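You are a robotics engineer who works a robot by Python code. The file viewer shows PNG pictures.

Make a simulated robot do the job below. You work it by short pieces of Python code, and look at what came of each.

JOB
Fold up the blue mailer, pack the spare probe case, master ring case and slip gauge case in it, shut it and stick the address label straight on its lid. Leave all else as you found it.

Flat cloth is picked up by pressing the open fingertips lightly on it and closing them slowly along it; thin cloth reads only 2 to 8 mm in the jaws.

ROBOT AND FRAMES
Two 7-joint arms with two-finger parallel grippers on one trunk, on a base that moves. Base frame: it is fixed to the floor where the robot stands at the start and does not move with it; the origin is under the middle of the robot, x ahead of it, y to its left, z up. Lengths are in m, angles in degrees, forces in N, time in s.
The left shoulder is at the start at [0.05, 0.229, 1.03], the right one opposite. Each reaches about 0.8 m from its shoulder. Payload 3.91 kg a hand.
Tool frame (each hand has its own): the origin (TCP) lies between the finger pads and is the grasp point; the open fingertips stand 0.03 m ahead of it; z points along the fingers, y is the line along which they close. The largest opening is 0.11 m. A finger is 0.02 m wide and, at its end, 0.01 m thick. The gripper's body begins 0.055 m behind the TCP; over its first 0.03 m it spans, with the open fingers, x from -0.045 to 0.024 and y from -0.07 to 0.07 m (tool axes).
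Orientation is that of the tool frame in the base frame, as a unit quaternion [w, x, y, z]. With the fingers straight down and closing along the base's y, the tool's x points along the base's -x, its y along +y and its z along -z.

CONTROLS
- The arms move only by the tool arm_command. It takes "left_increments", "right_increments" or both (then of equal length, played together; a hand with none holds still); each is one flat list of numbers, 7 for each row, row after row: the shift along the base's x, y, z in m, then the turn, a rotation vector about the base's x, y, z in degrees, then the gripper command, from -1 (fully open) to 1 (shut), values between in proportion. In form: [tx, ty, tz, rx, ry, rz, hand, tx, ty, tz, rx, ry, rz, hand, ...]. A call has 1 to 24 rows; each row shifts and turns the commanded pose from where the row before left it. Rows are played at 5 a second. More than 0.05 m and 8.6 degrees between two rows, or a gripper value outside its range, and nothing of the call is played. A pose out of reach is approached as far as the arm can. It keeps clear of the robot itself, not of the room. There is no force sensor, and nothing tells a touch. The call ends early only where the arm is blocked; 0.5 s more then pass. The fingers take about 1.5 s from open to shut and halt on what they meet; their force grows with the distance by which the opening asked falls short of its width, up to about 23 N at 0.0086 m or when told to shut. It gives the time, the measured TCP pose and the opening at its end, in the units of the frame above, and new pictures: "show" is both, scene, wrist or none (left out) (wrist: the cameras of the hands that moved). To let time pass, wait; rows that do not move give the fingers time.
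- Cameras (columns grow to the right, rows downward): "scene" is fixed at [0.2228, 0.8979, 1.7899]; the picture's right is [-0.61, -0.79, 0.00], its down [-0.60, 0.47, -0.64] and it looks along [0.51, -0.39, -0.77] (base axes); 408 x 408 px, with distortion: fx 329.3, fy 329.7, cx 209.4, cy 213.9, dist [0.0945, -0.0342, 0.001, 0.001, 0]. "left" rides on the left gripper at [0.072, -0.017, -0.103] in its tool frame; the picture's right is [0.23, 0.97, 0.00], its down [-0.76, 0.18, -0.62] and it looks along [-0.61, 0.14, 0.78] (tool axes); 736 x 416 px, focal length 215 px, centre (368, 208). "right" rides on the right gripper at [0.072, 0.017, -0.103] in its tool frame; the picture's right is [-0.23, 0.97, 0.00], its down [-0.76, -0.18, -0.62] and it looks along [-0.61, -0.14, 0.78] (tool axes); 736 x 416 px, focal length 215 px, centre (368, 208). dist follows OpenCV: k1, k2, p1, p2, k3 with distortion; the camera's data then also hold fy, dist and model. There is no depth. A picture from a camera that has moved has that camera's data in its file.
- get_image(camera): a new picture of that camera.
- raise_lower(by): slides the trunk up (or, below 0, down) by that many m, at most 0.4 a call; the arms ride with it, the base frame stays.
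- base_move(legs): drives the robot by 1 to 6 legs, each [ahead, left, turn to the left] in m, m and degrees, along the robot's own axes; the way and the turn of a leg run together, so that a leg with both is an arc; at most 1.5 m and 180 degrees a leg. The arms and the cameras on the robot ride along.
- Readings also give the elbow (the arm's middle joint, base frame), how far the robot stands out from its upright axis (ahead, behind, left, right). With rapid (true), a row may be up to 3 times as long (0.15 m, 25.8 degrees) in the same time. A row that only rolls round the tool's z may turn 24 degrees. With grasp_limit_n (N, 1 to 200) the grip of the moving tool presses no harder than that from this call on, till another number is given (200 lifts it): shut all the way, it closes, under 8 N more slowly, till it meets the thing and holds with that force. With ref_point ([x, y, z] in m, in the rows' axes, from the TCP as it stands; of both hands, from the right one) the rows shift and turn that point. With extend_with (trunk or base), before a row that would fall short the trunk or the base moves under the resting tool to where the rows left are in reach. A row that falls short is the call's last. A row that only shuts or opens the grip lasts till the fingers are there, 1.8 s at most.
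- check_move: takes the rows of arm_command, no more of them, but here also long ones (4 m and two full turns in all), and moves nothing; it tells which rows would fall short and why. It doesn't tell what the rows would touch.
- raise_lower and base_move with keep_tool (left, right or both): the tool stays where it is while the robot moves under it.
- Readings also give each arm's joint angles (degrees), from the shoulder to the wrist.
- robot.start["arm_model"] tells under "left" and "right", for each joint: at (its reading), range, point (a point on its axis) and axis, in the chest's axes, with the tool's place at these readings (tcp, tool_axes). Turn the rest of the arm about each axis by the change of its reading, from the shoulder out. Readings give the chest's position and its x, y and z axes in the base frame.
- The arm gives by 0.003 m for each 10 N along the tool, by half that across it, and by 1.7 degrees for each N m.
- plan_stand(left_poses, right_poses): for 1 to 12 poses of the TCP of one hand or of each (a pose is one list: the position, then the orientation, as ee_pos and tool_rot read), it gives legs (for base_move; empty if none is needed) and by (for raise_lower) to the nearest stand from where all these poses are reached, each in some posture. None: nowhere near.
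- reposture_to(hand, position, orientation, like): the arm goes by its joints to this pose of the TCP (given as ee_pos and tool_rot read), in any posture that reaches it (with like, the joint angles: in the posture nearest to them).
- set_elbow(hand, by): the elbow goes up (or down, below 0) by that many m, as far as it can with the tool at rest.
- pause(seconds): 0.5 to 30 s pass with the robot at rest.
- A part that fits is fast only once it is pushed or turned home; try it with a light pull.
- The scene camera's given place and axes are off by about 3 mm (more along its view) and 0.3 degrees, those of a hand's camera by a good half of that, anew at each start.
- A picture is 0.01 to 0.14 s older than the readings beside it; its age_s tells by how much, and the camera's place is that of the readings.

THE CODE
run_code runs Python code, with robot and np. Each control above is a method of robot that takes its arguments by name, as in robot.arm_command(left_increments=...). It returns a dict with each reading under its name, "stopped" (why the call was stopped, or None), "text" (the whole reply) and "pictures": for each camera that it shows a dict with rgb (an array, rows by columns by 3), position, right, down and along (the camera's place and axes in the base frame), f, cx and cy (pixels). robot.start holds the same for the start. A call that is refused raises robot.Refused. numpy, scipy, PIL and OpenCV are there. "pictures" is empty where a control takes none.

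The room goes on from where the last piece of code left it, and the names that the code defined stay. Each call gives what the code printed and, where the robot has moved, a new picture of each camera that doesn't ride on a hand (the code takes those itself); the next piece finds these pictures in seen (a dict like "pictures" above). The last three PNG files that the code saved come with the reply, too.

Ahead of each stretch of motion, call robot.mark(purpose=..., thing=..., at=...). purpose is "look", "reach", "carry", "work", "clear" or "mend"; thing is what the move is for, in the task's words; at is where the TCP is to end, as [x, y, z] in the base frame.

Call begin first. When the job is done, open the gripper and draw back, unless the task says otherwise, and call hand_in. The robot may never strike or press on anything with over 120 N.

Request:
begin()

```text
The code runs in /workdir/runs/start0.
t: 0.0
left_ee_pos: [0.3212, 0.3551, 1.0934]
left_tool_rot: [0.001, -0.001, 1.0, 0.001]
left_finger_gap: 0.1101
left_joint angles: [5.0, 126.2, 20.8, 107.8, 133.0, -99.6, 27.0]
left_elbow: [0.0545, 0.4754, 1.2205]
right_ee_pos: [0.3526, 0.0139, 1.0882]
right_tool_rot: [0.0, 0.001, 1.0, 0.0]
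right_finger_gap: 0.1098
right_joint angles: [114.2, 9.8, -71.2, 89.9, -64.4, 111.1, -91.0]
right_elbow: [0.3261, -0.262, 1.1648]
trunk travel left (down, up): [-0.25, 0.253]
robot x, y, heading: [0.003, 0.0038, -0.2]
stands out: [0.404, 0.295, 0.548, 0.325]
chest position: [0.0001, -0.0006, 1.0297]
chest axes: [[1.0, 0.0, 0.0], [0.0, 1.0, 0.0], [0.0, 0.0, 1.0]]
at 0 s; pictures: scene
```

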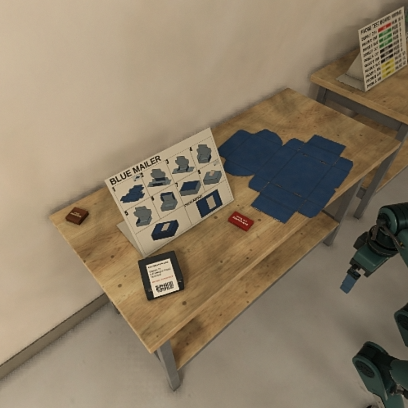

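```python
from PIL import Image
import cv2, json
print({k:(v if k not in('pictures','arm_model') else '...') for k,v in robot.start.items()})
print(robot.start['arm_model'])
ims={}
for c in ['scene','left','right']:
    r=robot.get_image(camera=c)
    p=r['pictures'][c]
    ims[c]=p
    print(c,{k:v for k,v in p.items() if k!='rgb'})
Image.fromarray(ims['scene']['rgb']).resize((1224,1224),Image.LANCZOS).save('s.png')
Image.fromarray(ims['left']['rgb']).save('l.png')
Image.fromarray(ims['right']['rgb']).save('r.png')
```

```text
{'stopped': None, 'text': 't: 0.0\nleft_ee_pos: [0.3212, 0.3551, 1.0934]\nleft_tool_rot: [0.001, -0.001, 1.0, 0.001]\nleft_finger_gap: 0.1101\nleft_joint angles: [5.0, 126.2, 20.8, 107.8, 133.0, -99.6, 27.0]\nleft_elbow: [0.0545, 0.4754, 1.2205]\nright_ee_pos: [0.3526, 0.0139, 1.0882]\nright_tool_rot: [0.0, 0.001, 1.0, 0.0]\nright_finger_gap: 0.1098\nright_joint angles: [114.2, 9.8, -71.2, 89.9, -64.4, 111.1, -91.0]\nright_elbow: [0.3261, -0.262, 1.1648]\ntrunk travel left (down, up): [-0.25, 0.253]\nrobot x, y, heading: [0.003, 0.0038, -0.2]\nstands out: [0.404, 0.295, 0.548, 0.325]\nchest position: [0.0001, -0.0006, 1.0297]\nchest axes: [[1.0, 0.0, 0.0], [0.0, 1.0, 0.0], [0.0, 0.0, 1.0]]', 't': 0.0, 'left_ee_pos': [0.3212, 0.3551, 1.0934], 'left_tool_rot': [0.001, -0.001, 1.0, 0.001], 'left_finger_gap': 0.1101, 'left_joint angles': [5.0, 126.2, 20.8, 107.8, 133.0, -99.6, 27.0], 'left_elbow': [0.0545, 0.4754, 1.2205], 'right_ee_pos': [0.3526, 0.0139, 1.0882], 'right_tool_rot': [0.0, 0.001, 1.0, 0.0], 'right_finger_gap': 0.1098, 'right_joint angles': [114.2, 9.8, -71.2, 89.9, -64.4, 111.1, -91.0], 'right_elbow': [0.3261, -0.262, 1.1648], 'trunk travel left (down, up)': [-0.25, 0.253], 'robot x, y, heading': [0.003, 0.0038, -0.2], 'stands out': [0.404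, 0.295, 0.548, 0.325], 'chest position': [0.0001, -0.0006, 1.0297], 'chest axes': [[1.0, 0.0, 0.0], [0.0, 1.0, 0.0], [0.0, 0.0, 1.0]], 'pictures': '...', 'arm_model': '...'}
{'left': {'at': [4.98, 126.25, 20.76, 107.79, 133.0, -99.63, 27.0], 'range': [[-66.0, 170.0], [-23.0, 147.0], [-147.0, 147.0], [2.0, 144.0], [-164.0, 164.0], [-115.0, 115.0], [-172.0, 172.0]], 'point': [[0.05, 0.1646, 0.0], [0.05, 0.229, 0.0], [0.0452, 0.304, 0.0548], [0.0522, 0.4748, 0.1899], [0.1412, 0.4461, 0.2195], [0.3205, 0.3551, 0.2539], [0.3206, 0.3551, 0.1989]], 'axis': [[0.0, -1.0, 0.0], [0.9962, 0.0, 0.0867], [0.0513, -0.8065, -0.589], [0.4186, 0.5529, -0.7205], [-0.879, 0.446, -0.1684], [-0.4524, -0.8918, -0.0005], [-0.0012, 0.0, 1.0]], 'slides': [False, False, False, False, False, False, False], 'tcp': [0.3207, 0.3551, 0.0639], 'tool_axes': [[-1.0, -0.0018, -0.0012], [-0.0018, 1.0, 0.0], [0.0012, 0.0, -1.0]]}, 'right': {'at': [114.15, 9.8, -71.24, 89.92, -64.39, 111.08, -90.96], 'range': [[-66.0, 170.0], [-23.0, 147.0], [-147.0, 147.0], [2.0, 144.0], [-164.0, 164.0], [-115.0, 115.0], [-172.0, 172.0]], 'point': [[0.05, -0.1646, 0.0], [0.05, -0.229, 0.0], [0.1336, -0.2448, 0.0375], [0.329, -0.2631, 0.1322], [0.3486, -0.177, 0.1748], [0.352, 0.0133, 0.2482], [0.352, 0.0133, 0.1932]], 'axis': [[0.0, -1.0, 0.0], [0.4092, 0.0, -0.9125], [0.8991, -0.1702, 0.4032], [-0.4374, -0.317, 0.8416], [0.0167, 0.9328, 0.36], [-0.9998, 0.0176, 0.0005], [-0.0005, 0.0004, -1.0]], 'slides': [False, False, False, False, False, False, False], 'tcp': [0.3519, 0.0134, 0.0582], 'tool_axes': [[-1.0, 0.001, 0.0005], [0.001, 1.0, 0.0004], [-0.0005, 0.0004, -1.0]]}}
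scene {'position': array([0.2228, 0.8979, 1.7899]), 'right': array([-0.6146, -0.7888,  0.    ]), 'down': array([-0.6048,  0.4712, -0.642 ]), 'along': array([ 0.5064, -0.3946, -0.7667]), 'f': 329.3, 'cx': 209.4, 'cy': 213.9, 'fy': 329.7, 'dist': array([ 0.0945, -0.0342,  0.001 ,  0.001 ,  0.    ]), 'model': 'radial', 'age_s': 0.043}
left {'position': array([0.2485, 0.3383, 1.1961]), 'right': array([-0.2296,  0.9732,  0.    ]), 'down': array([0.7615, 0.1797, 0.6227]), 'along': array([ 0.6061,  0.143 , -0.7824]), 'f': 215.4, 'cx': 368.0, 'cy': 208.0, 'age_s': 0.042}
right {'position': array([0.2796, 0.0297, 1.1919]), 'right': array([2.292e-01, 9.734e-01, 7.000e-04]), 'down': array([ 0.7601, -0.1795,  0.6245]), 'along': array([ 0.608 , -0.1426, -0.781 ]), 'f': 215.4, 'cx': 368.0, 'cy': 208.0, 'age_s': 0.042}
at 0 s; pictures: s.png, l.png, r.png
```

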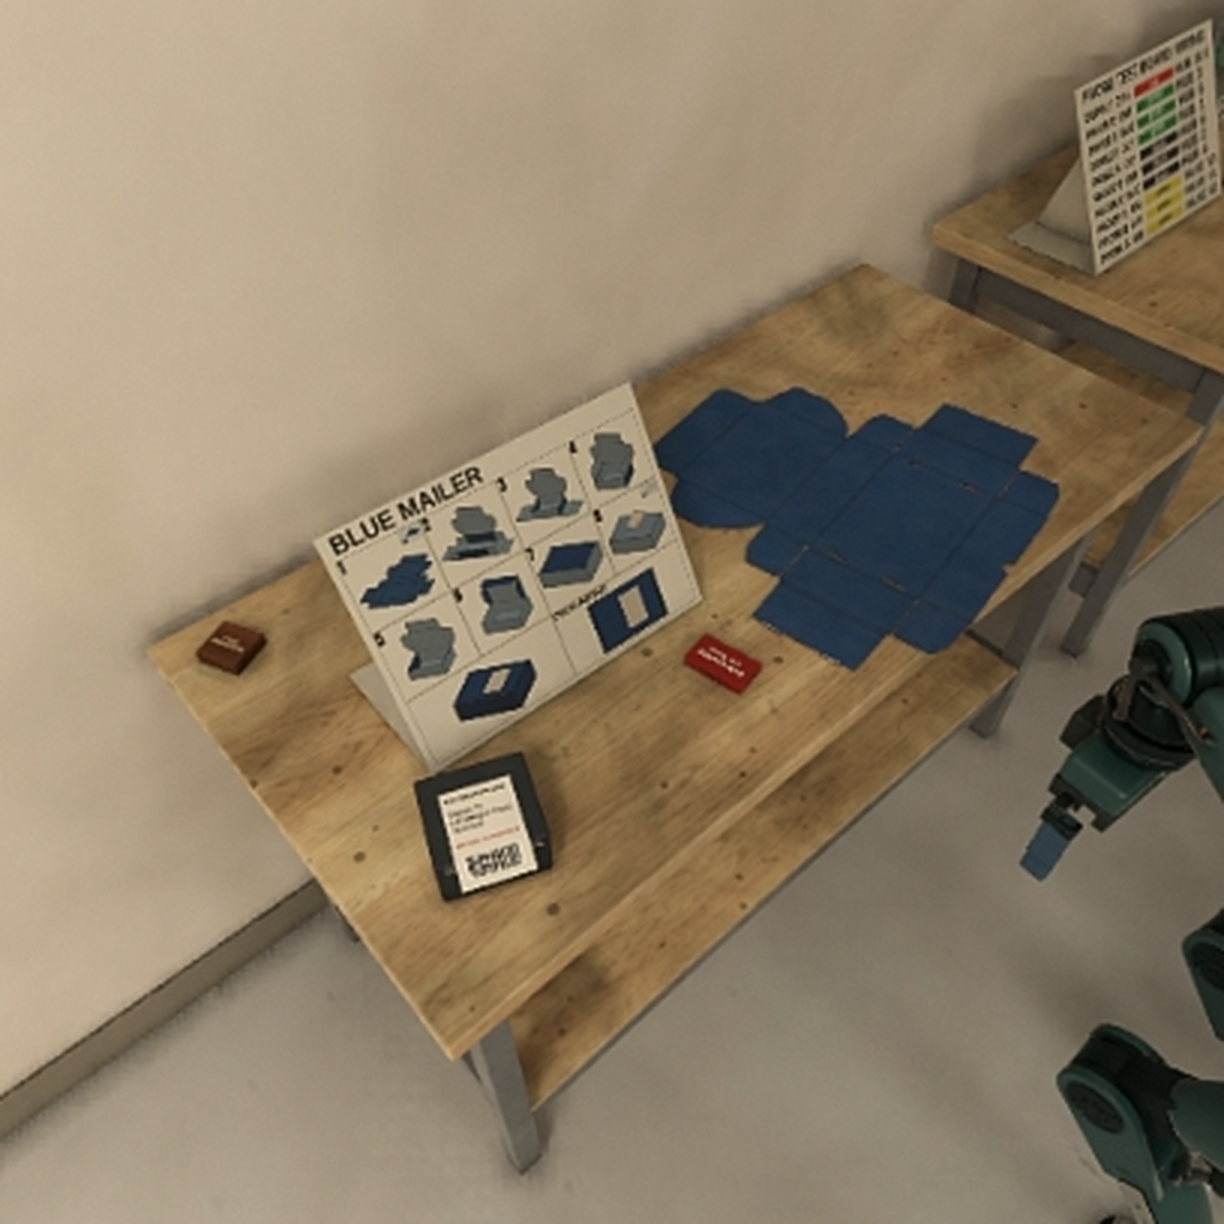

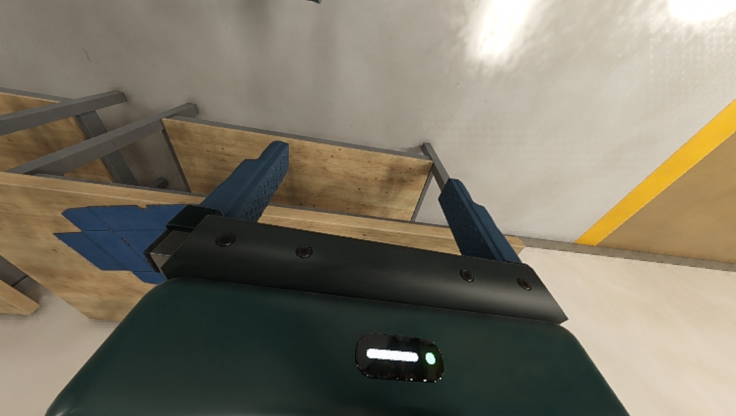

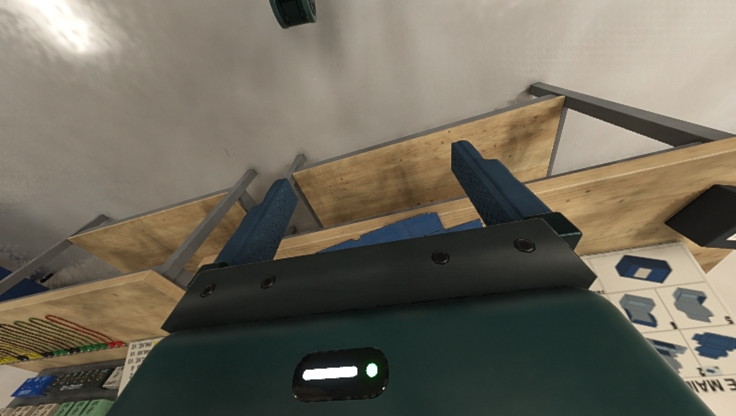

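```python
from scipy.spatial.transform import Rotation as Rot
def ray(p,u,v):
    if 'dist' in p:
        K=np.array([[p['f'],0,p['cx']],[0,p['fy'],p['cy']],[0,0,1]])
        x,y=cv2.undistortPoints(np.array([[[u,v]]],float),K,np.array(p['dist']))[0,0]
    else:
        x=(u-p['cx'])/p['f'];y=(v-p['cy'])/p['f']
    d=p['along']+x*p['right']+y*p['down']
    return d/np.linalg.norm(d)
def onz(p,u,v,z):
    d=ray(p,u,v);t=(z-p['position'][2])/d[2]
    return p['position']+t*d
def proj(p,P):
    P=np.atleast_2d(np.array(P,float))-p['position']
    x=P@p['right']/(P@p['along']);y=P@p['down']/(P@p['along'])
    if 'dist' in p:
        k1,k2,p1,p2,k3=p['dist'];r2=x*x+y*y;s=1+k1*r2+k2*r2*r2
        x,y=x*s+2*p1*x*y+p2*(r2+2*x*x),y*s+p1*(r2+2*y*y)+2*p2*x*y
    return np.stack([p['cx']+p['f']*x,p['cy']+p.get('fy',p['f'])*y],1)
def tri(obs):
    A=np.zeros((3,3));b=np.zeros(3)
    for p,u,v in obs:
        d=ray(p,u,v);M=np.eye(3)-np.outer(d,d);A+=M;b+=M@p['position']
    X=np.linalg.solve(A,b)
    return X,[np.round(proj(p,X)[0]-[u,v],1) for p,u,v in obs]
def crop(p,box,s,name,grid=0):
    im=Image.fromarray(p['rgb'] if isinstance(p,dict) else p).crop(box)
    im=im.resize((int(im.width*s),int(im.height*s)),Image.BICUBIC)
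    im.save(name)
S=[robot.get_image(camera='scene')['pictures']['scene'] for i in range(12)]
avg=np.mean([s['rgb'] for s in S],0).astype(np.uint8)
s0=dict(S[0]);s0['rgb']=avg
crop(s0,(95,115,245,265),8,'a.png')
crop(s0,(210,110,370,240),8,'b.png')
crop(s0,(40,190,200,320),8,'c.png')
```

```text
at 0 s; pictures: a.png, b.png, c.png
```

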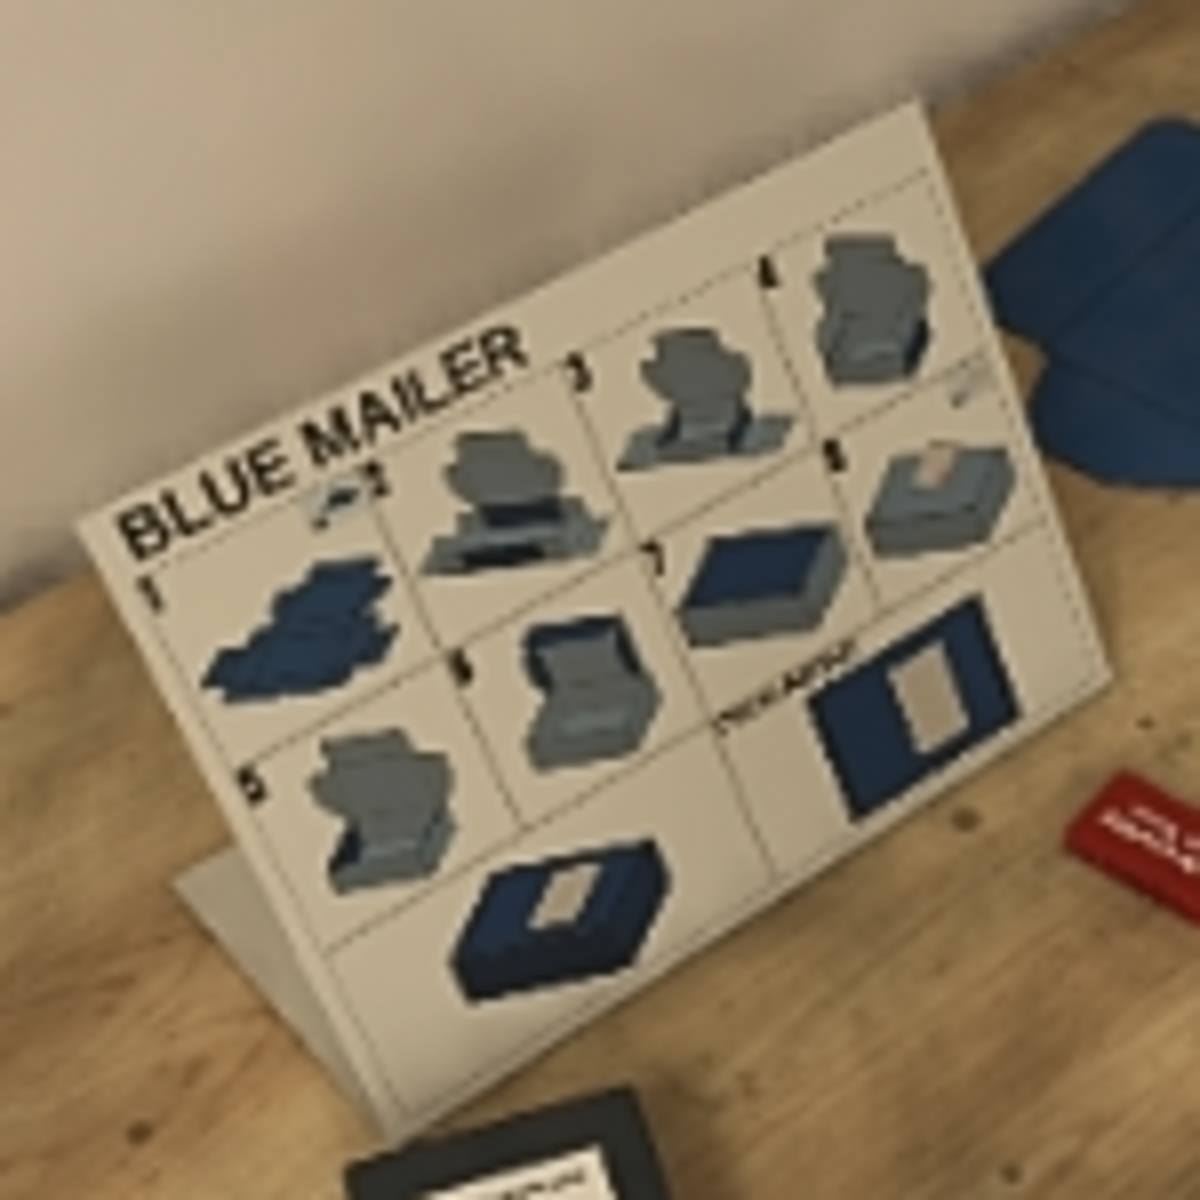

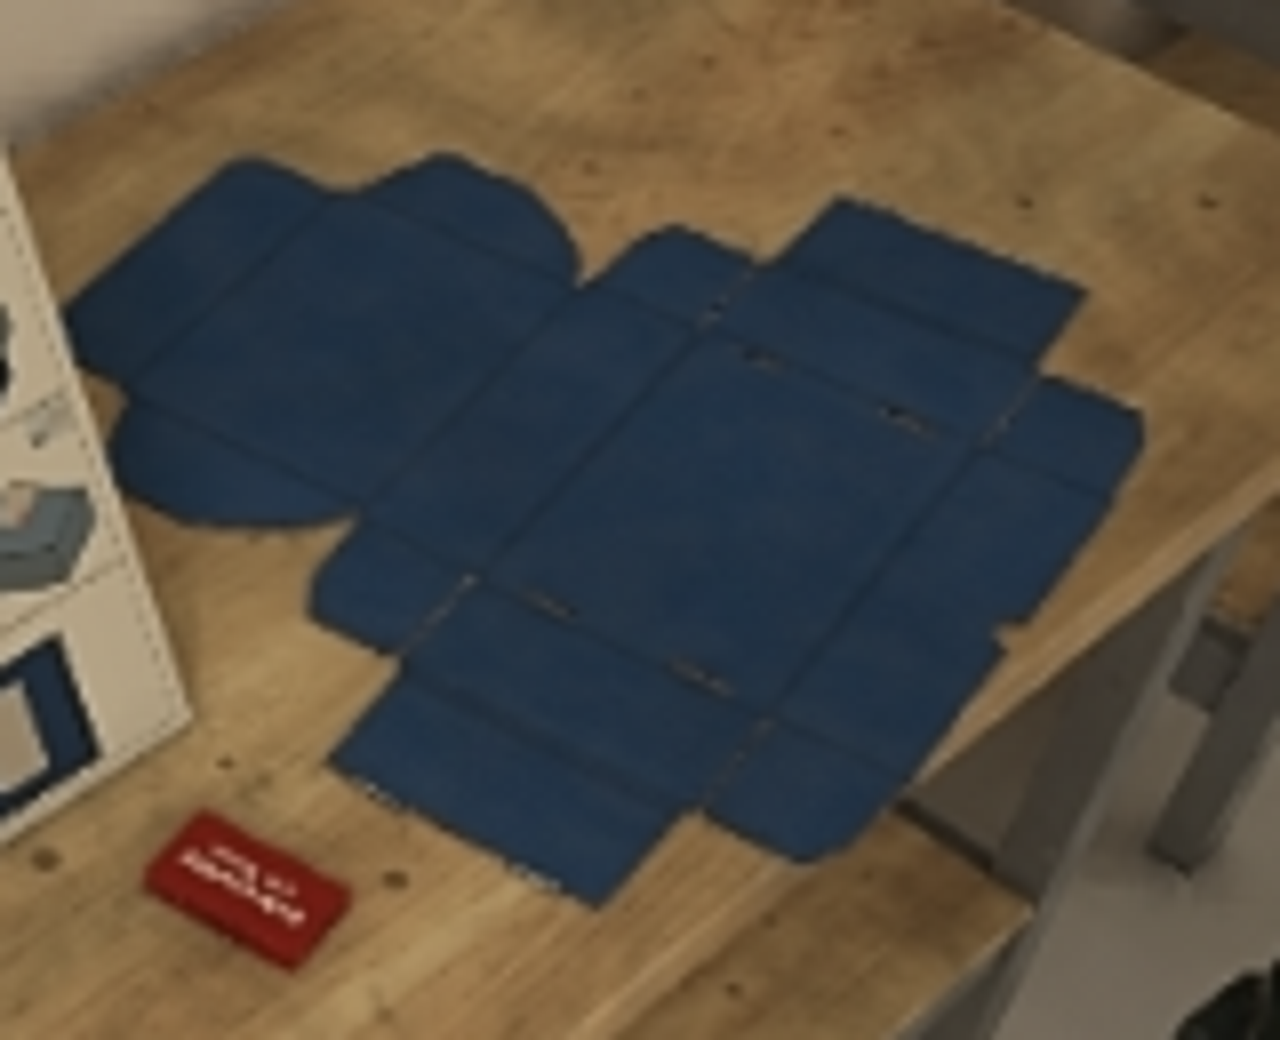

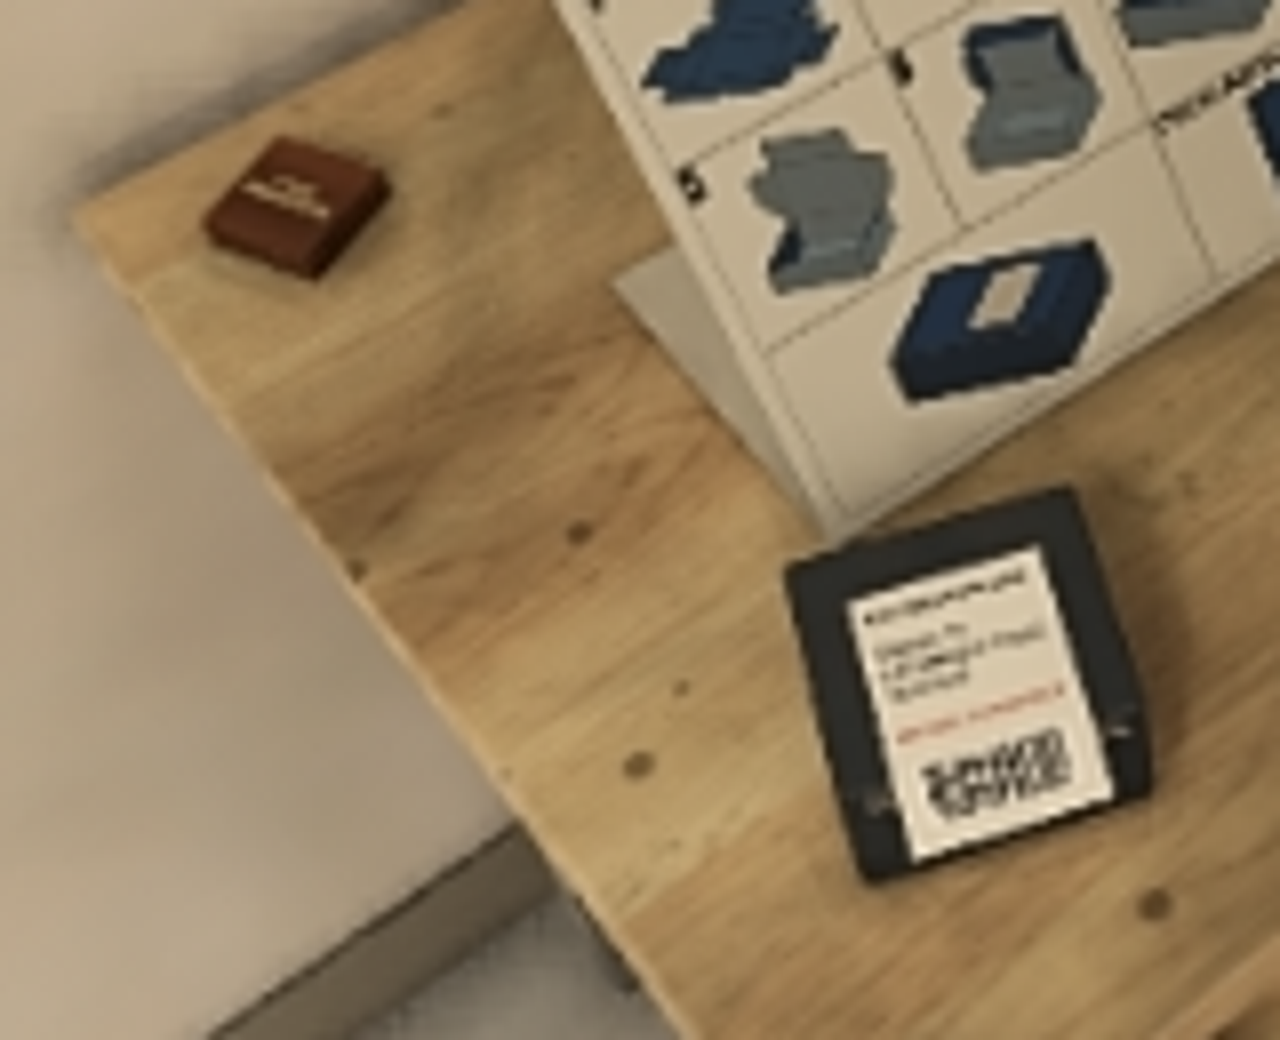

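```python
def getavg(c,n=6):
    S=[robot.get_image(camera=c)['pictures'][c] for i in range(n)]
    s=dict(S[-1]);s['rgb']=np.mean([x['rgb'] for x in S],0).round().astype(np.uint8)
    return s
l0=getavg('left');r0=getavg('right')
crop(l0,(0,150,260,340),5,'a.png')
crop(l0,(400,170,600,300),6,'b.png')
crop(r0,(476,110,736,416),4,'c.png')
```

```text
at 0 s; pictures: a.png, b.png, c.png
```

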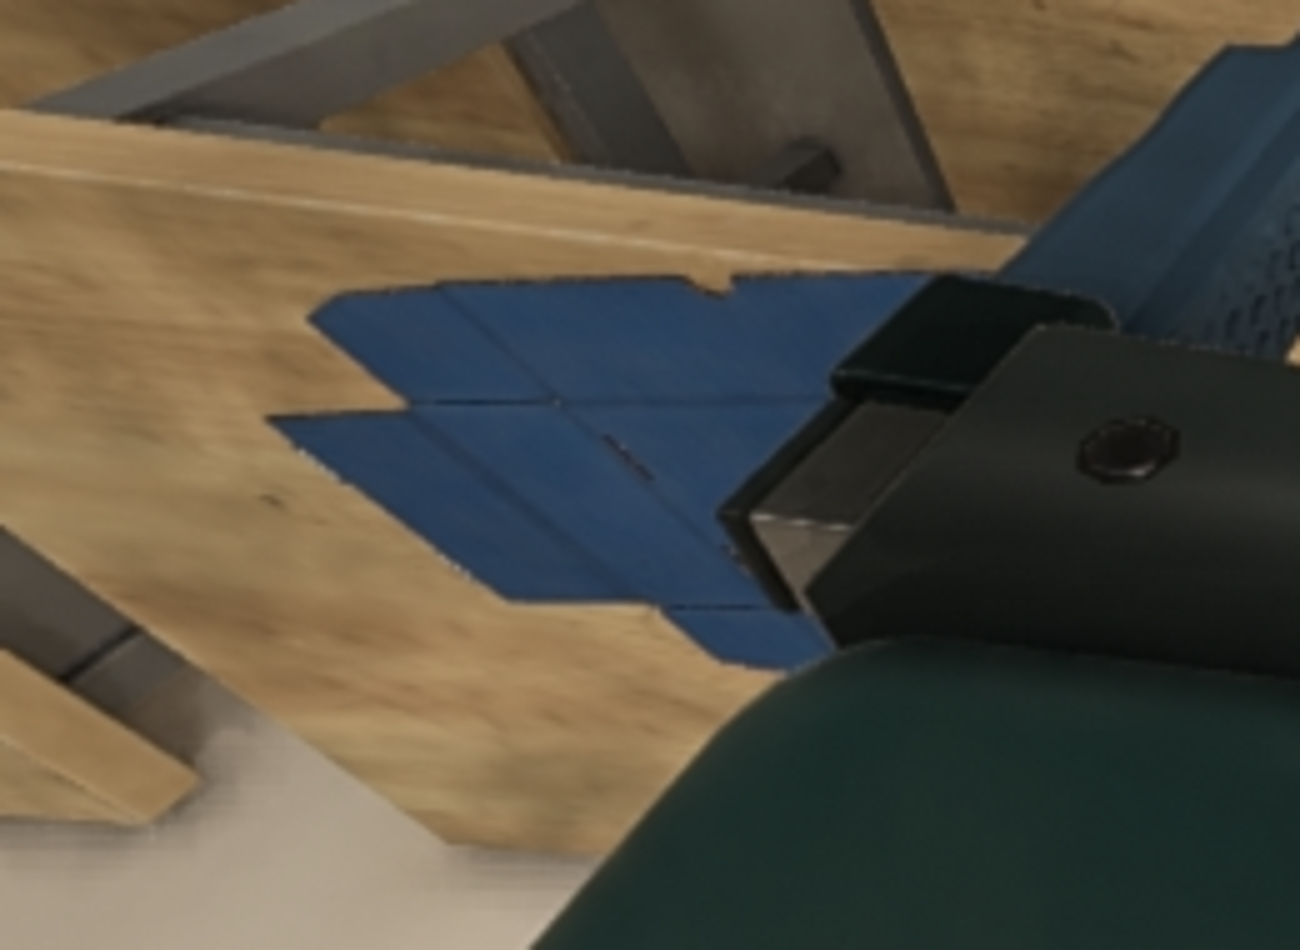

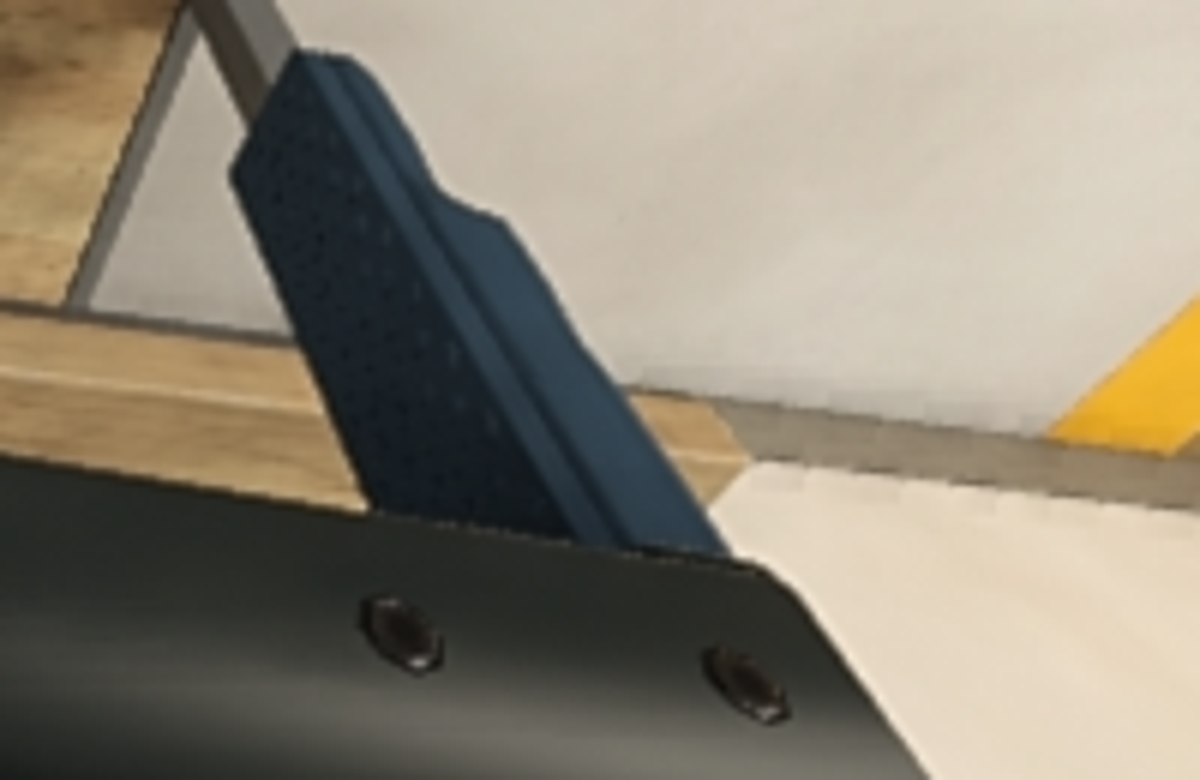

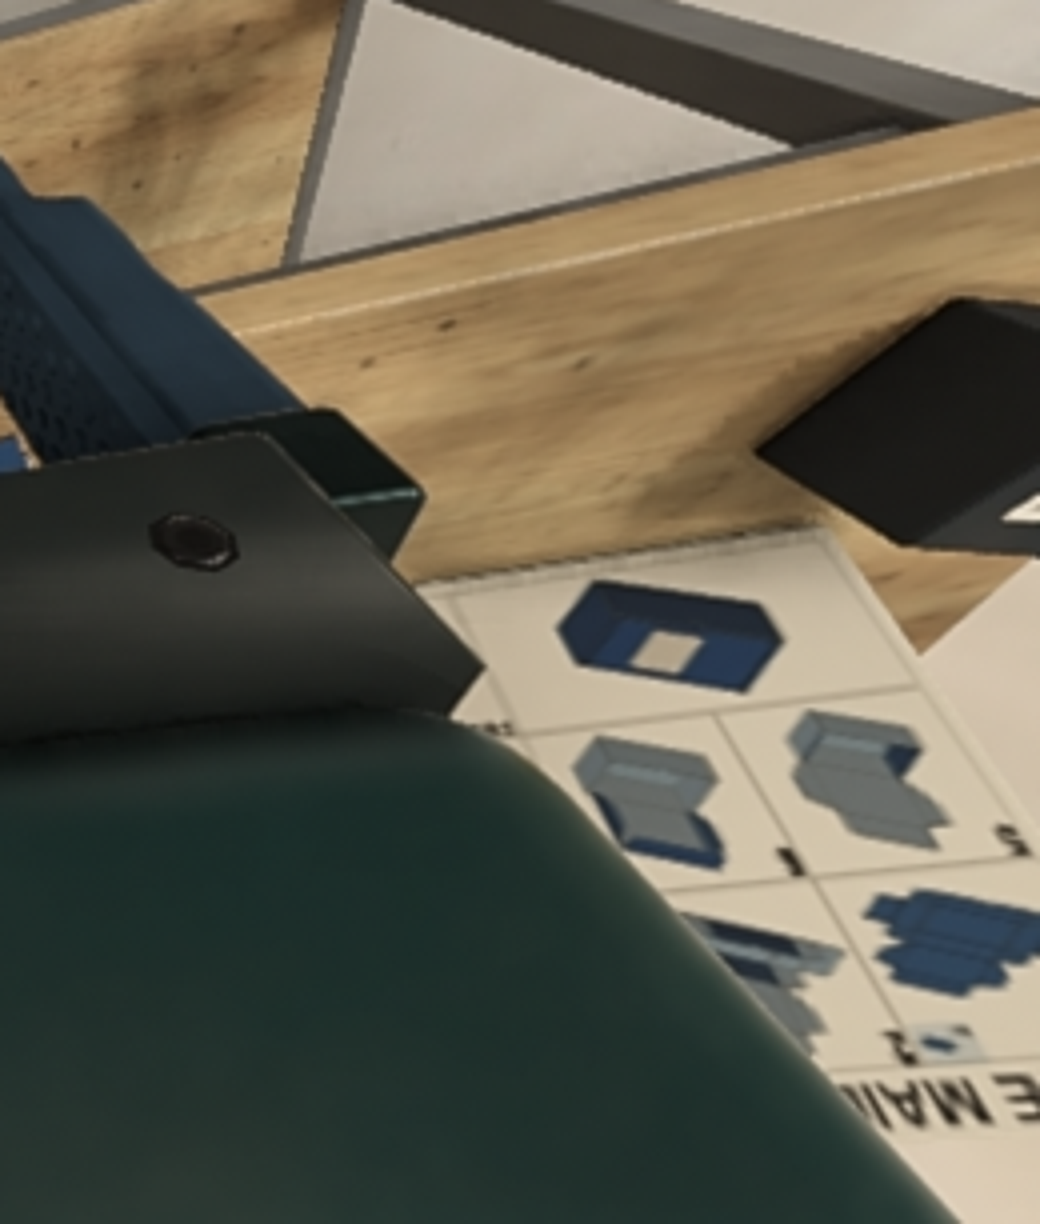

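```python
def cs(u,v,box,s): return (box[0]+u/s-0.5, box[1]+v/s-0.5)
sb=(210,110);lb=(0,150)
pairs=[((1088,292),(266,417)),((838,197),(510,600)),((980,450),(560,402)),((1143,415),(308,318)),((997,632),(725,295))]
for a,b in pairs:
    print(tri([(s0,*cs(*a,sb,8)),(l0,*cs(*b,lb,5))]))
print(tri([(s0,453/3,1052/3),(l0,*cs(752,462,(400,170),6))]))
print(tri([(s0,864/3,263/3),(l0,*cs(447,843,lb,5))]))
print(tri([(s0,*cs(835,538,(40,190),8)),(r0,*cs(828,528,(476,110),4))]))
def topview(p,z,xr,yr,res=0.001):
    xs=np.arange(xr[1],xr[0],-res);ys=np.arange(yr[1],yr[0],-res)
    X,Y=np.meshgrid(xs,ys,indexing='ij')
    P=np.stack([X.ravel(),Y.ravel(),np.full(X.size,z)],1)
    uv=proj(p,P).astype(np.float32)
    bad=((P-p['position'])@p['along'])<0.01
    uv[bad]=-100
    return cv2.remap(p['rgb'],uv[:,0].reshape(X.shape),uv[:,1].reshape(X.shape),cv2.INTER_CUBIC)
def gridtop(img,xr,yr,res,step=0.05):
    img=img.copy()
    for x in np.arange(np.ceil(xr[0]/step)*step,xr[1],step):
        r=int(round((xr[1]-x)/res));cv2.line(img,(0,r),(12,r),(255,255,0),1);cv2.putText(img,'%.2f'%x,(14,r+4),0,0.4,(255,255,0),1)
        for y in np.arange(np.ceil(yr[0]/step)*step,yr[1],step):
            c=int(round((yr[1]-y)/res));cv2.drawMarker(img,(c,r),(255,255,0),cv2.MARKER_CROSS,5,1)
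    for y in np.arange(np.ceil(yr[0]/step)*step,yr[1],step):
        c=int(round((yr[1]-y)/res));cv2.putText(img,'%.2f'%y,(c-16,14),0,0.4,(255,255,0),1)
    return img
```

```text
(array([ 0.80551903, -0.34438516,  0.81228974]), [array([-0.2,  0.1]), array([-0.6,  0. ])])
(array([ 0.95269322, -0.30428632,  0.81199811]), [array([-0.1,  0.1]), array([-0.3,  0.1])])
(array([ 0.75483436, -0.18930286,  0.81548538]), [array([ 0.1, -0. ]), array([ 0.2, -0. ])])
(array([ 0.71808256, -0.27479836,  0.81751048]), [array([-0.2,  0.2]), array([-0.8, -0. ])])
(array([ 0.66059251, -0.08441444,  0.81624829]), [array([-0.2,  0.2]), array([-0.5,  0.1])])
(array([0.57108358, 0.83603839, 0.81800035]), [array([-0.1, -0.4]), array([ 0.3, -0.3])])
(array([ 1.32475175, -0.51591699,  0.80972313]), [array([0., 0.]), array([ 0.1, -0. ])])
(array([0.845571  , 0.6969197 , 0.82763161]), [array([0., 0.]), array([ 0., -0.])])
at 0 s; pictures: none, as the robot has not moved
```

```python
xr=(0.5,1.4);yr=(-0.6,0.9)
Image.fromarray(gridtop(topview(s0,0.814,xr,yr,0.001),xr,yr,0.001,0.1)).save('a.png')
xr=(0.55,1.3);yr=(-0.4,0.35)
Image.fromarray(gridtop(topview(s0,0.814,xr,yr,0.0006),xr,yr,0.0006)).save('b.png')
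```

```text
at 0 s; pictures: a.png, b.png
```

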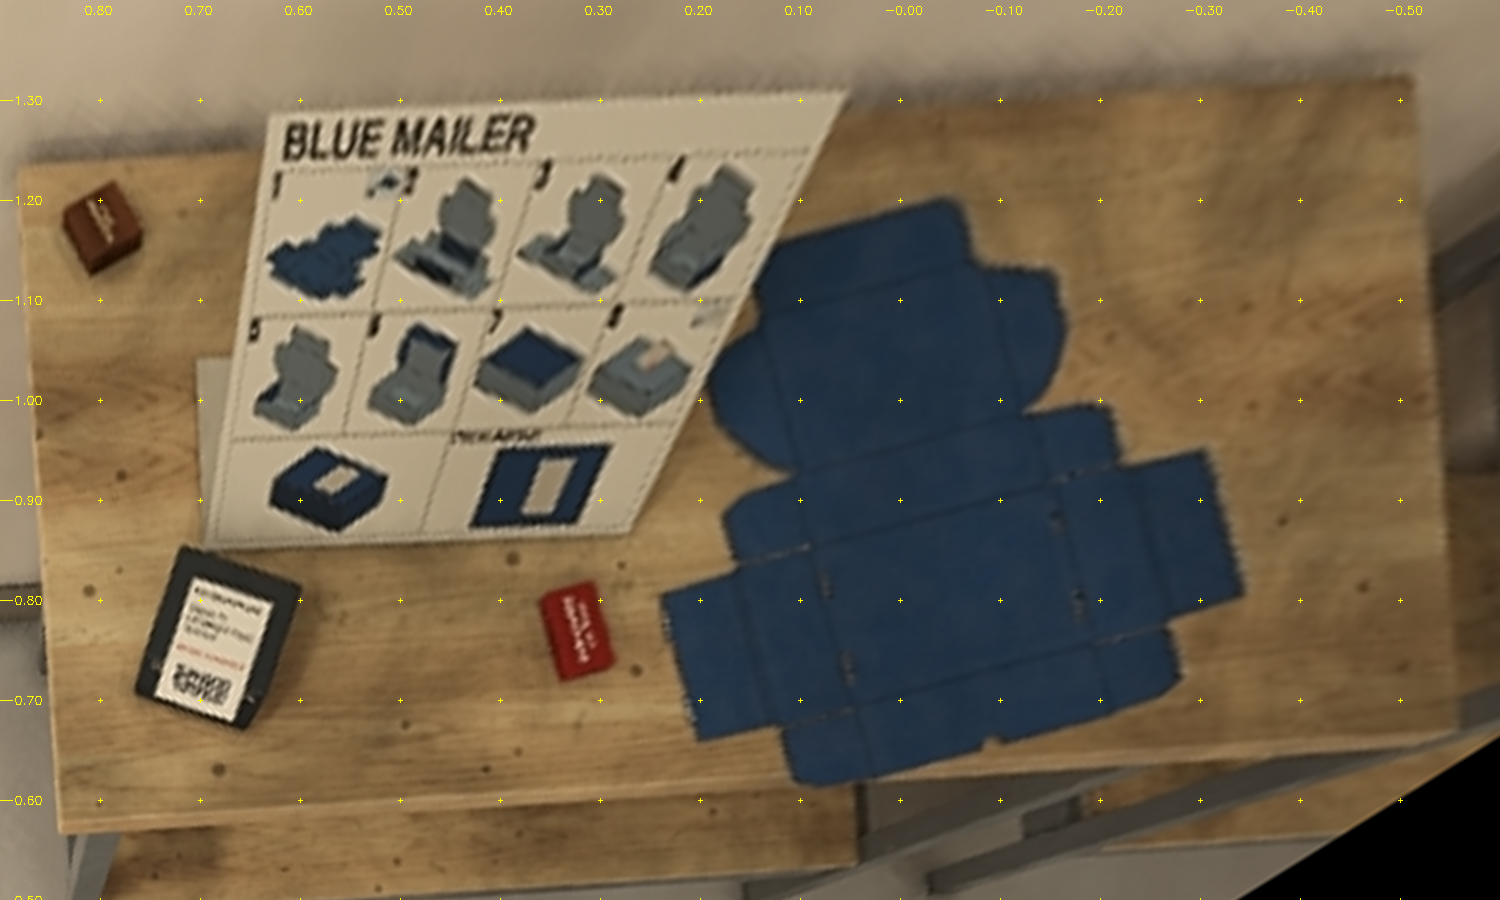

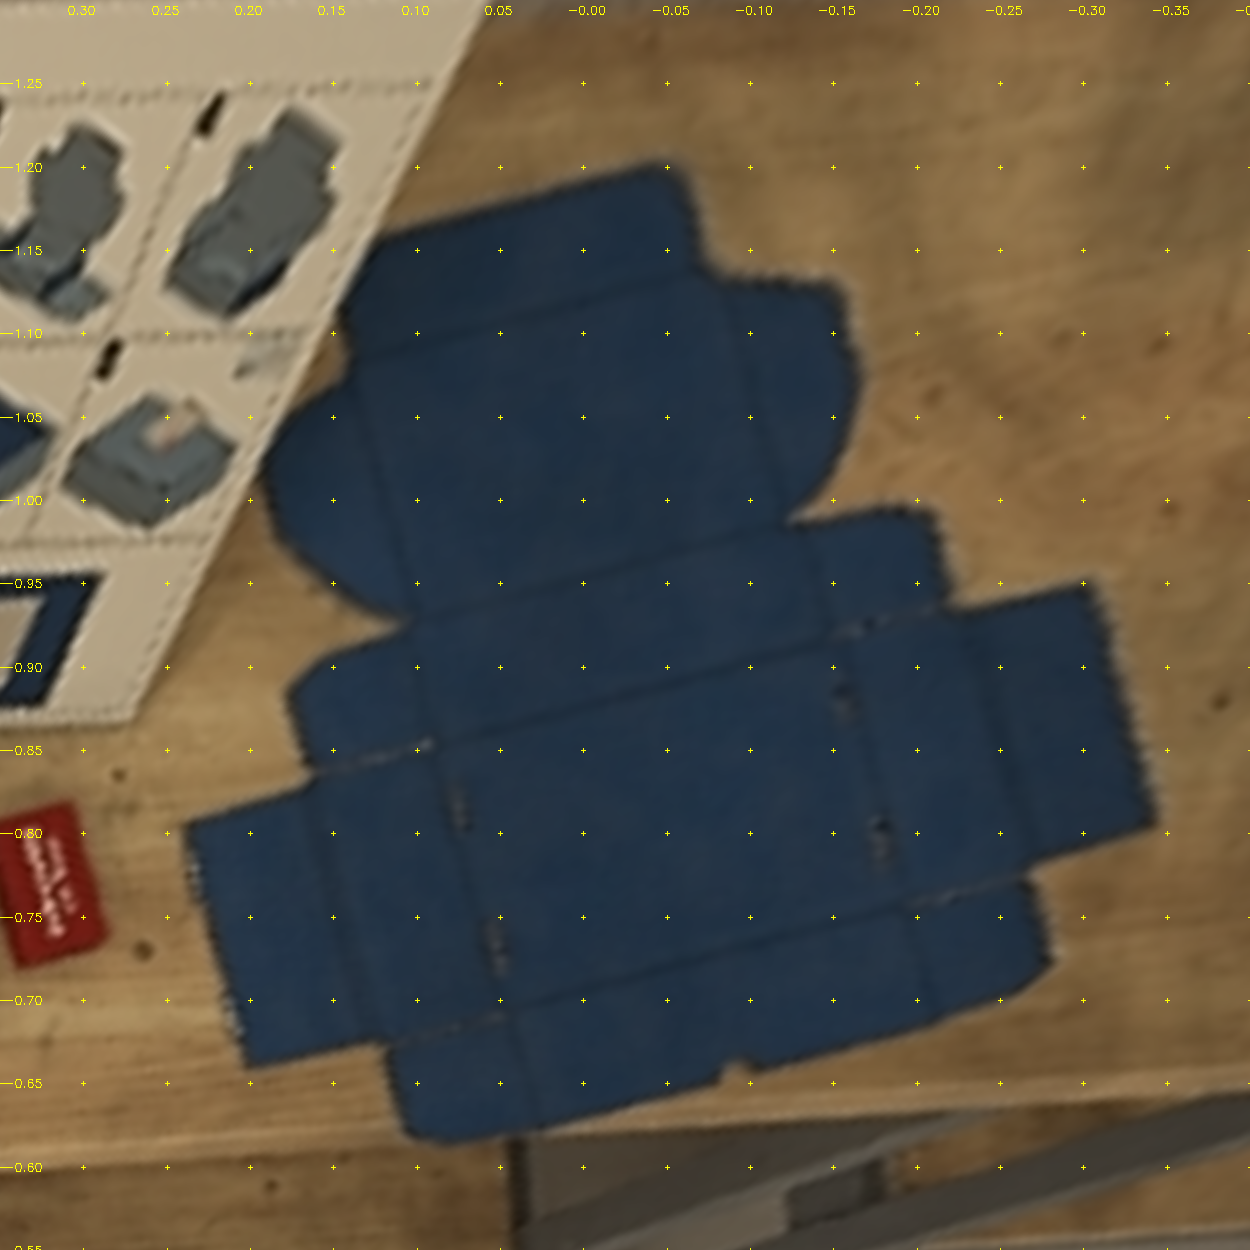

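```python
AM=robot.start['arm_model']
def fk(side,q):
    m=AM[side];R=np.eye(3);t=np.zeros(3);pts=[];axs=[]
    for i in range(7):
        p=R@np.array(m['point'][i])+t;ax=R@np.array(m['axis'][i]);ax/=np.linalg.norm(ax)
        pts.append(p);axs.append(ax)
        Ri=Rot.from_rotvec(ax*np.radians(q[i]-m['at'][i])).as_matrix()
        t=Ri@(t-p)+p;R=Ri@R
    return R@np.array(m['tcp'])+t,R@np.array(m['tool_axes']).T,np.array(pts),np.array(axs)
for s in ['left','right']:
    p,R,pts,axs=fk(s,AM[s]['at']);print(s,np.linalg.norm(pts[3]-pts[1]),np.linalg.norm(pts[5]-pts[3]),np.linalg.norm(p-pts[5]))
    print(np.round(fk(s,[0]*7)[2],3),np.round(fk(s,[0]*7)[0],3),np.round(fk(s,[0]*7)[1],2))
# board
src=np.float32([cs(78,520,(95,115),8),cs(915,97,(95,115),8),cs(1112,677,(95,115),8),cs(395,1140,(95,115),8)])
M=cv2.getPerspectiveTransform(src,np.float32([[0,0],[1260,0],[1260,1000],[0,1000]]))
Image.fromarray(cv2.warpPerspective(s0['rgb'],M,(1260,1000),flags=cv2.INTER_CUBIC)).save('a.png')
crop(r0,(0,200,200,416),5,'b.png')
```

```text
left 0.3106195261087107 0.3006808607144791 0.19000010526312874
[[ 0.05   0.165  0.   ]
 [ 0.05   0.229  0.   ]
 [ 0.05   0.229 -0.093]
 [ 0.07   0.229 -0.31 ]
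 [ 0.05   0.229 -0.406]
 [ 0.05   0.229 -0.61 ]
 [ 0.05   0.229 -0.665]] [ 0.05   0.229 -0.8  ] [[-1. -0. -0.]
 [-0.  1. -0.]
 [ 0. -0. -1.]]
right 0.3106133448517627 0.30063592599687744 0.19000005263157166
[[ 0.05  -0.165  0.   ]
 [ 0.05  -0.229  0.   ]
 [ 0.05  -0.229 -0.093]
 [ 0.07  -0.229 -0.31 ]
 [ 0.05  -0.229 -0.406]
 [ 0.05  -0.229 -0.61 ]
 [ 0.05  -0.229 -0.665]] [ 0.05  -0.229 -0.8  ] [[-1.  0.  0.]
 [ 0.  1. -0.]
 [-0. -0. -1.]]
at 0 s; pictures: a.png, b.png
```

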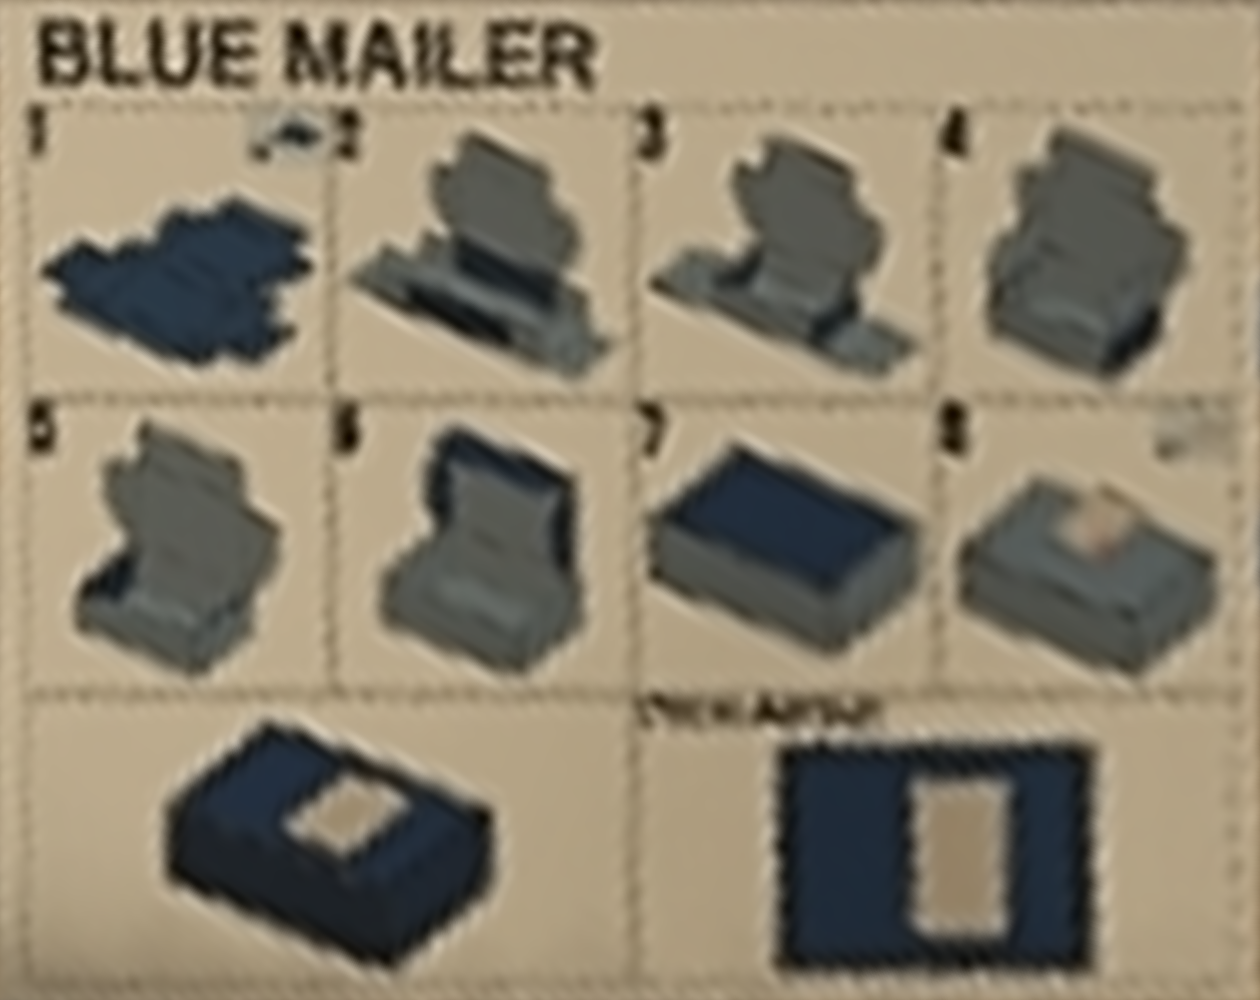

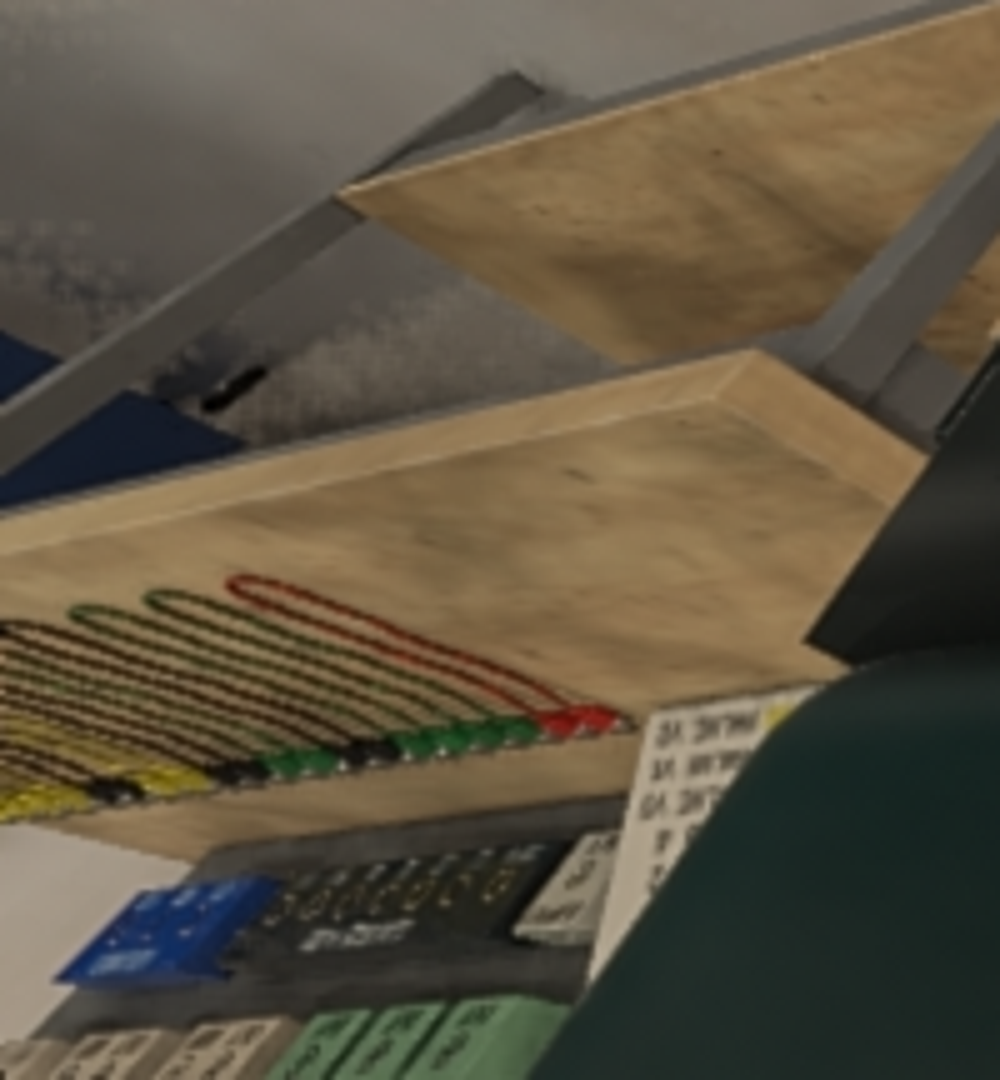

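```python
print('wheel',onz(r0,293,28,0.05),onz(r0,293,20,0.1),onz(l0,313,2,0.05))
print('leg FL foot',onz(s0,522/3,1172/3,0),onz(l0,426,143,0),onz(r0,533,84,0))
print('leg FR foot',onz(s0,985/3,738/3,0),onz(l0,192,104,0),onz(r0,299,155,0))
print('shelf corner',tri([(l0,433,160),(r0,566,96)]),tri([(l0,165,119),(r0,294,174)]))
crop(s0,(308,180,408,408),5,'a.png')
print(robot.plan_stand(right_poses=[[0.95,-0.32,0.845,0,0,1,0],[1.08,-0.16,0.845,0,0,1,0]],left_poses=[[0.8,-0.05,0.845,0,0,1,0],[0.8,-0.05,0.845,0,0,1,0]]))
```

```text
wheel [ 0.18584936 -0.26081372  0.05      ] [ 0.16828109 -0.23774668  0.1       ] [0.19564802 0.10760891 0.05      ]
leg FL foot [0.63657463 0.79187726 0.        ] [0.63616342 0.7707599  0.        ] [0.64136303 0.76825095 0.        ]
leg FR foot [ 0.71839901 -0.46449171  0.        ] [ 0.71900138 -0.47777953  0.        ] [ 0.72270209 -0.49333023  0.        ]
shelf corner (array([0.63205294, 0.74600993, 0.25259556]), [array([-0.4,  1.5]), array([-0. , -1.9])]) (array([ 0.73892453, -0.47672365,  0.19816167]), [array([0.1, 0.6]), array([-0.2, -0.5])])
{'stopped': None, 'text': 'legs: [[0.375, -0.15, 0.0], [0.0, 0.0, 30.0]]\nby: 0.0', 'legs': [[0.375, -0.15, 0.0], [0.0, 0.0, 30.0]], 'by': 0.0, 'pictures': {}}
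at 0 s; pictures: scene, a.png
```

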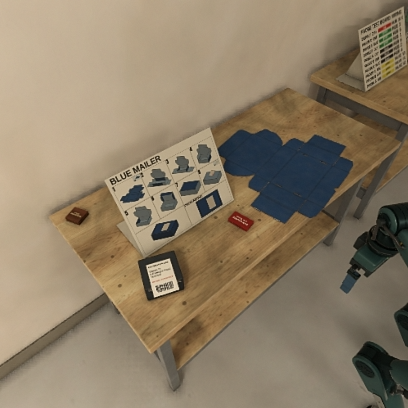

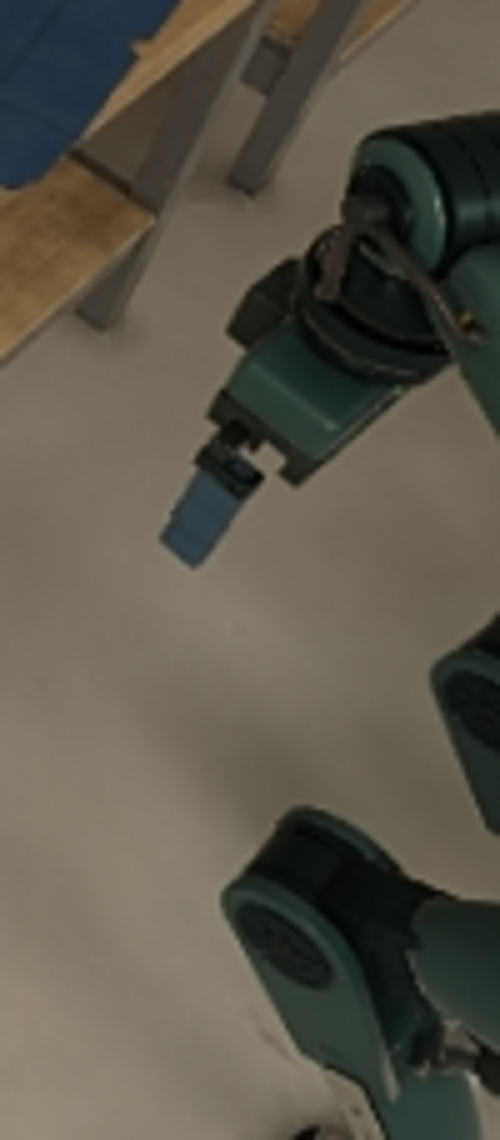

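```python
robot.mark(purpose='reach',thing='blue mailer',at=[0.585,-0.09,1.24])
r=robot.raise_lower(by=0.15)
r=robot.base_move(legs=[[0.228,-0.145,4.4]])
print(r['text'])
last=r
l1=getavg('left');r1=getavg('right')
def sv(p,name,s=2,flip=True):
    a=p['rgb'][::-1,::-1] if flip else p['rgb']
    Image.fromarray(np.ascontiguousarray(a)).resize((int(a.shape[1]*s),int(a.shape[0]*s)),Image.BICUBIC).save(name)
sv(l1,'a.png');sv(r1,'b.png')
```

```text
t: 4.7
left_ee_pos: [0.5309, 0.2409, 1.244]
left_tool_rot: [0.001, -0.039, 0.999, 0.0]
left_finger_gap: 0.1101
left_joint angles: [4.9, 126.2, 20.8, 107.8, 132.9, -99.6, 27.0]
left_elbow: [0.2552, 0.3373, 1.3714]
right_ee_pos: [0.5869, -0.0972, 1.2373]
right_tool_rot: [0.0, -0.038, 0.999, 0.001]
right_finger_gap: 0.1098
right_joint angles: [114.1, 9.8, -71.2, 90.0, -64.4, 111.1, -90.9]
right_elbow: [0.5855, -0.3737, 1.3128]
trunk travel left (down, up): [-0.4, 0.103]
robot x, y, heading: [0.2386, -0.1359, 4.3]
stands out: [0.404, 0.295, 0.548, 0.325]
chest position: [0.2376, -0.1368, 1.1792]
chest axes: [[0.9971, 0.0761, -0.0001], [-0.0761, 0.9971, 0.0002], [0.0001, -0.0002, 1.0]]
at 5 s; pictures: scene, a.png, b.png
```

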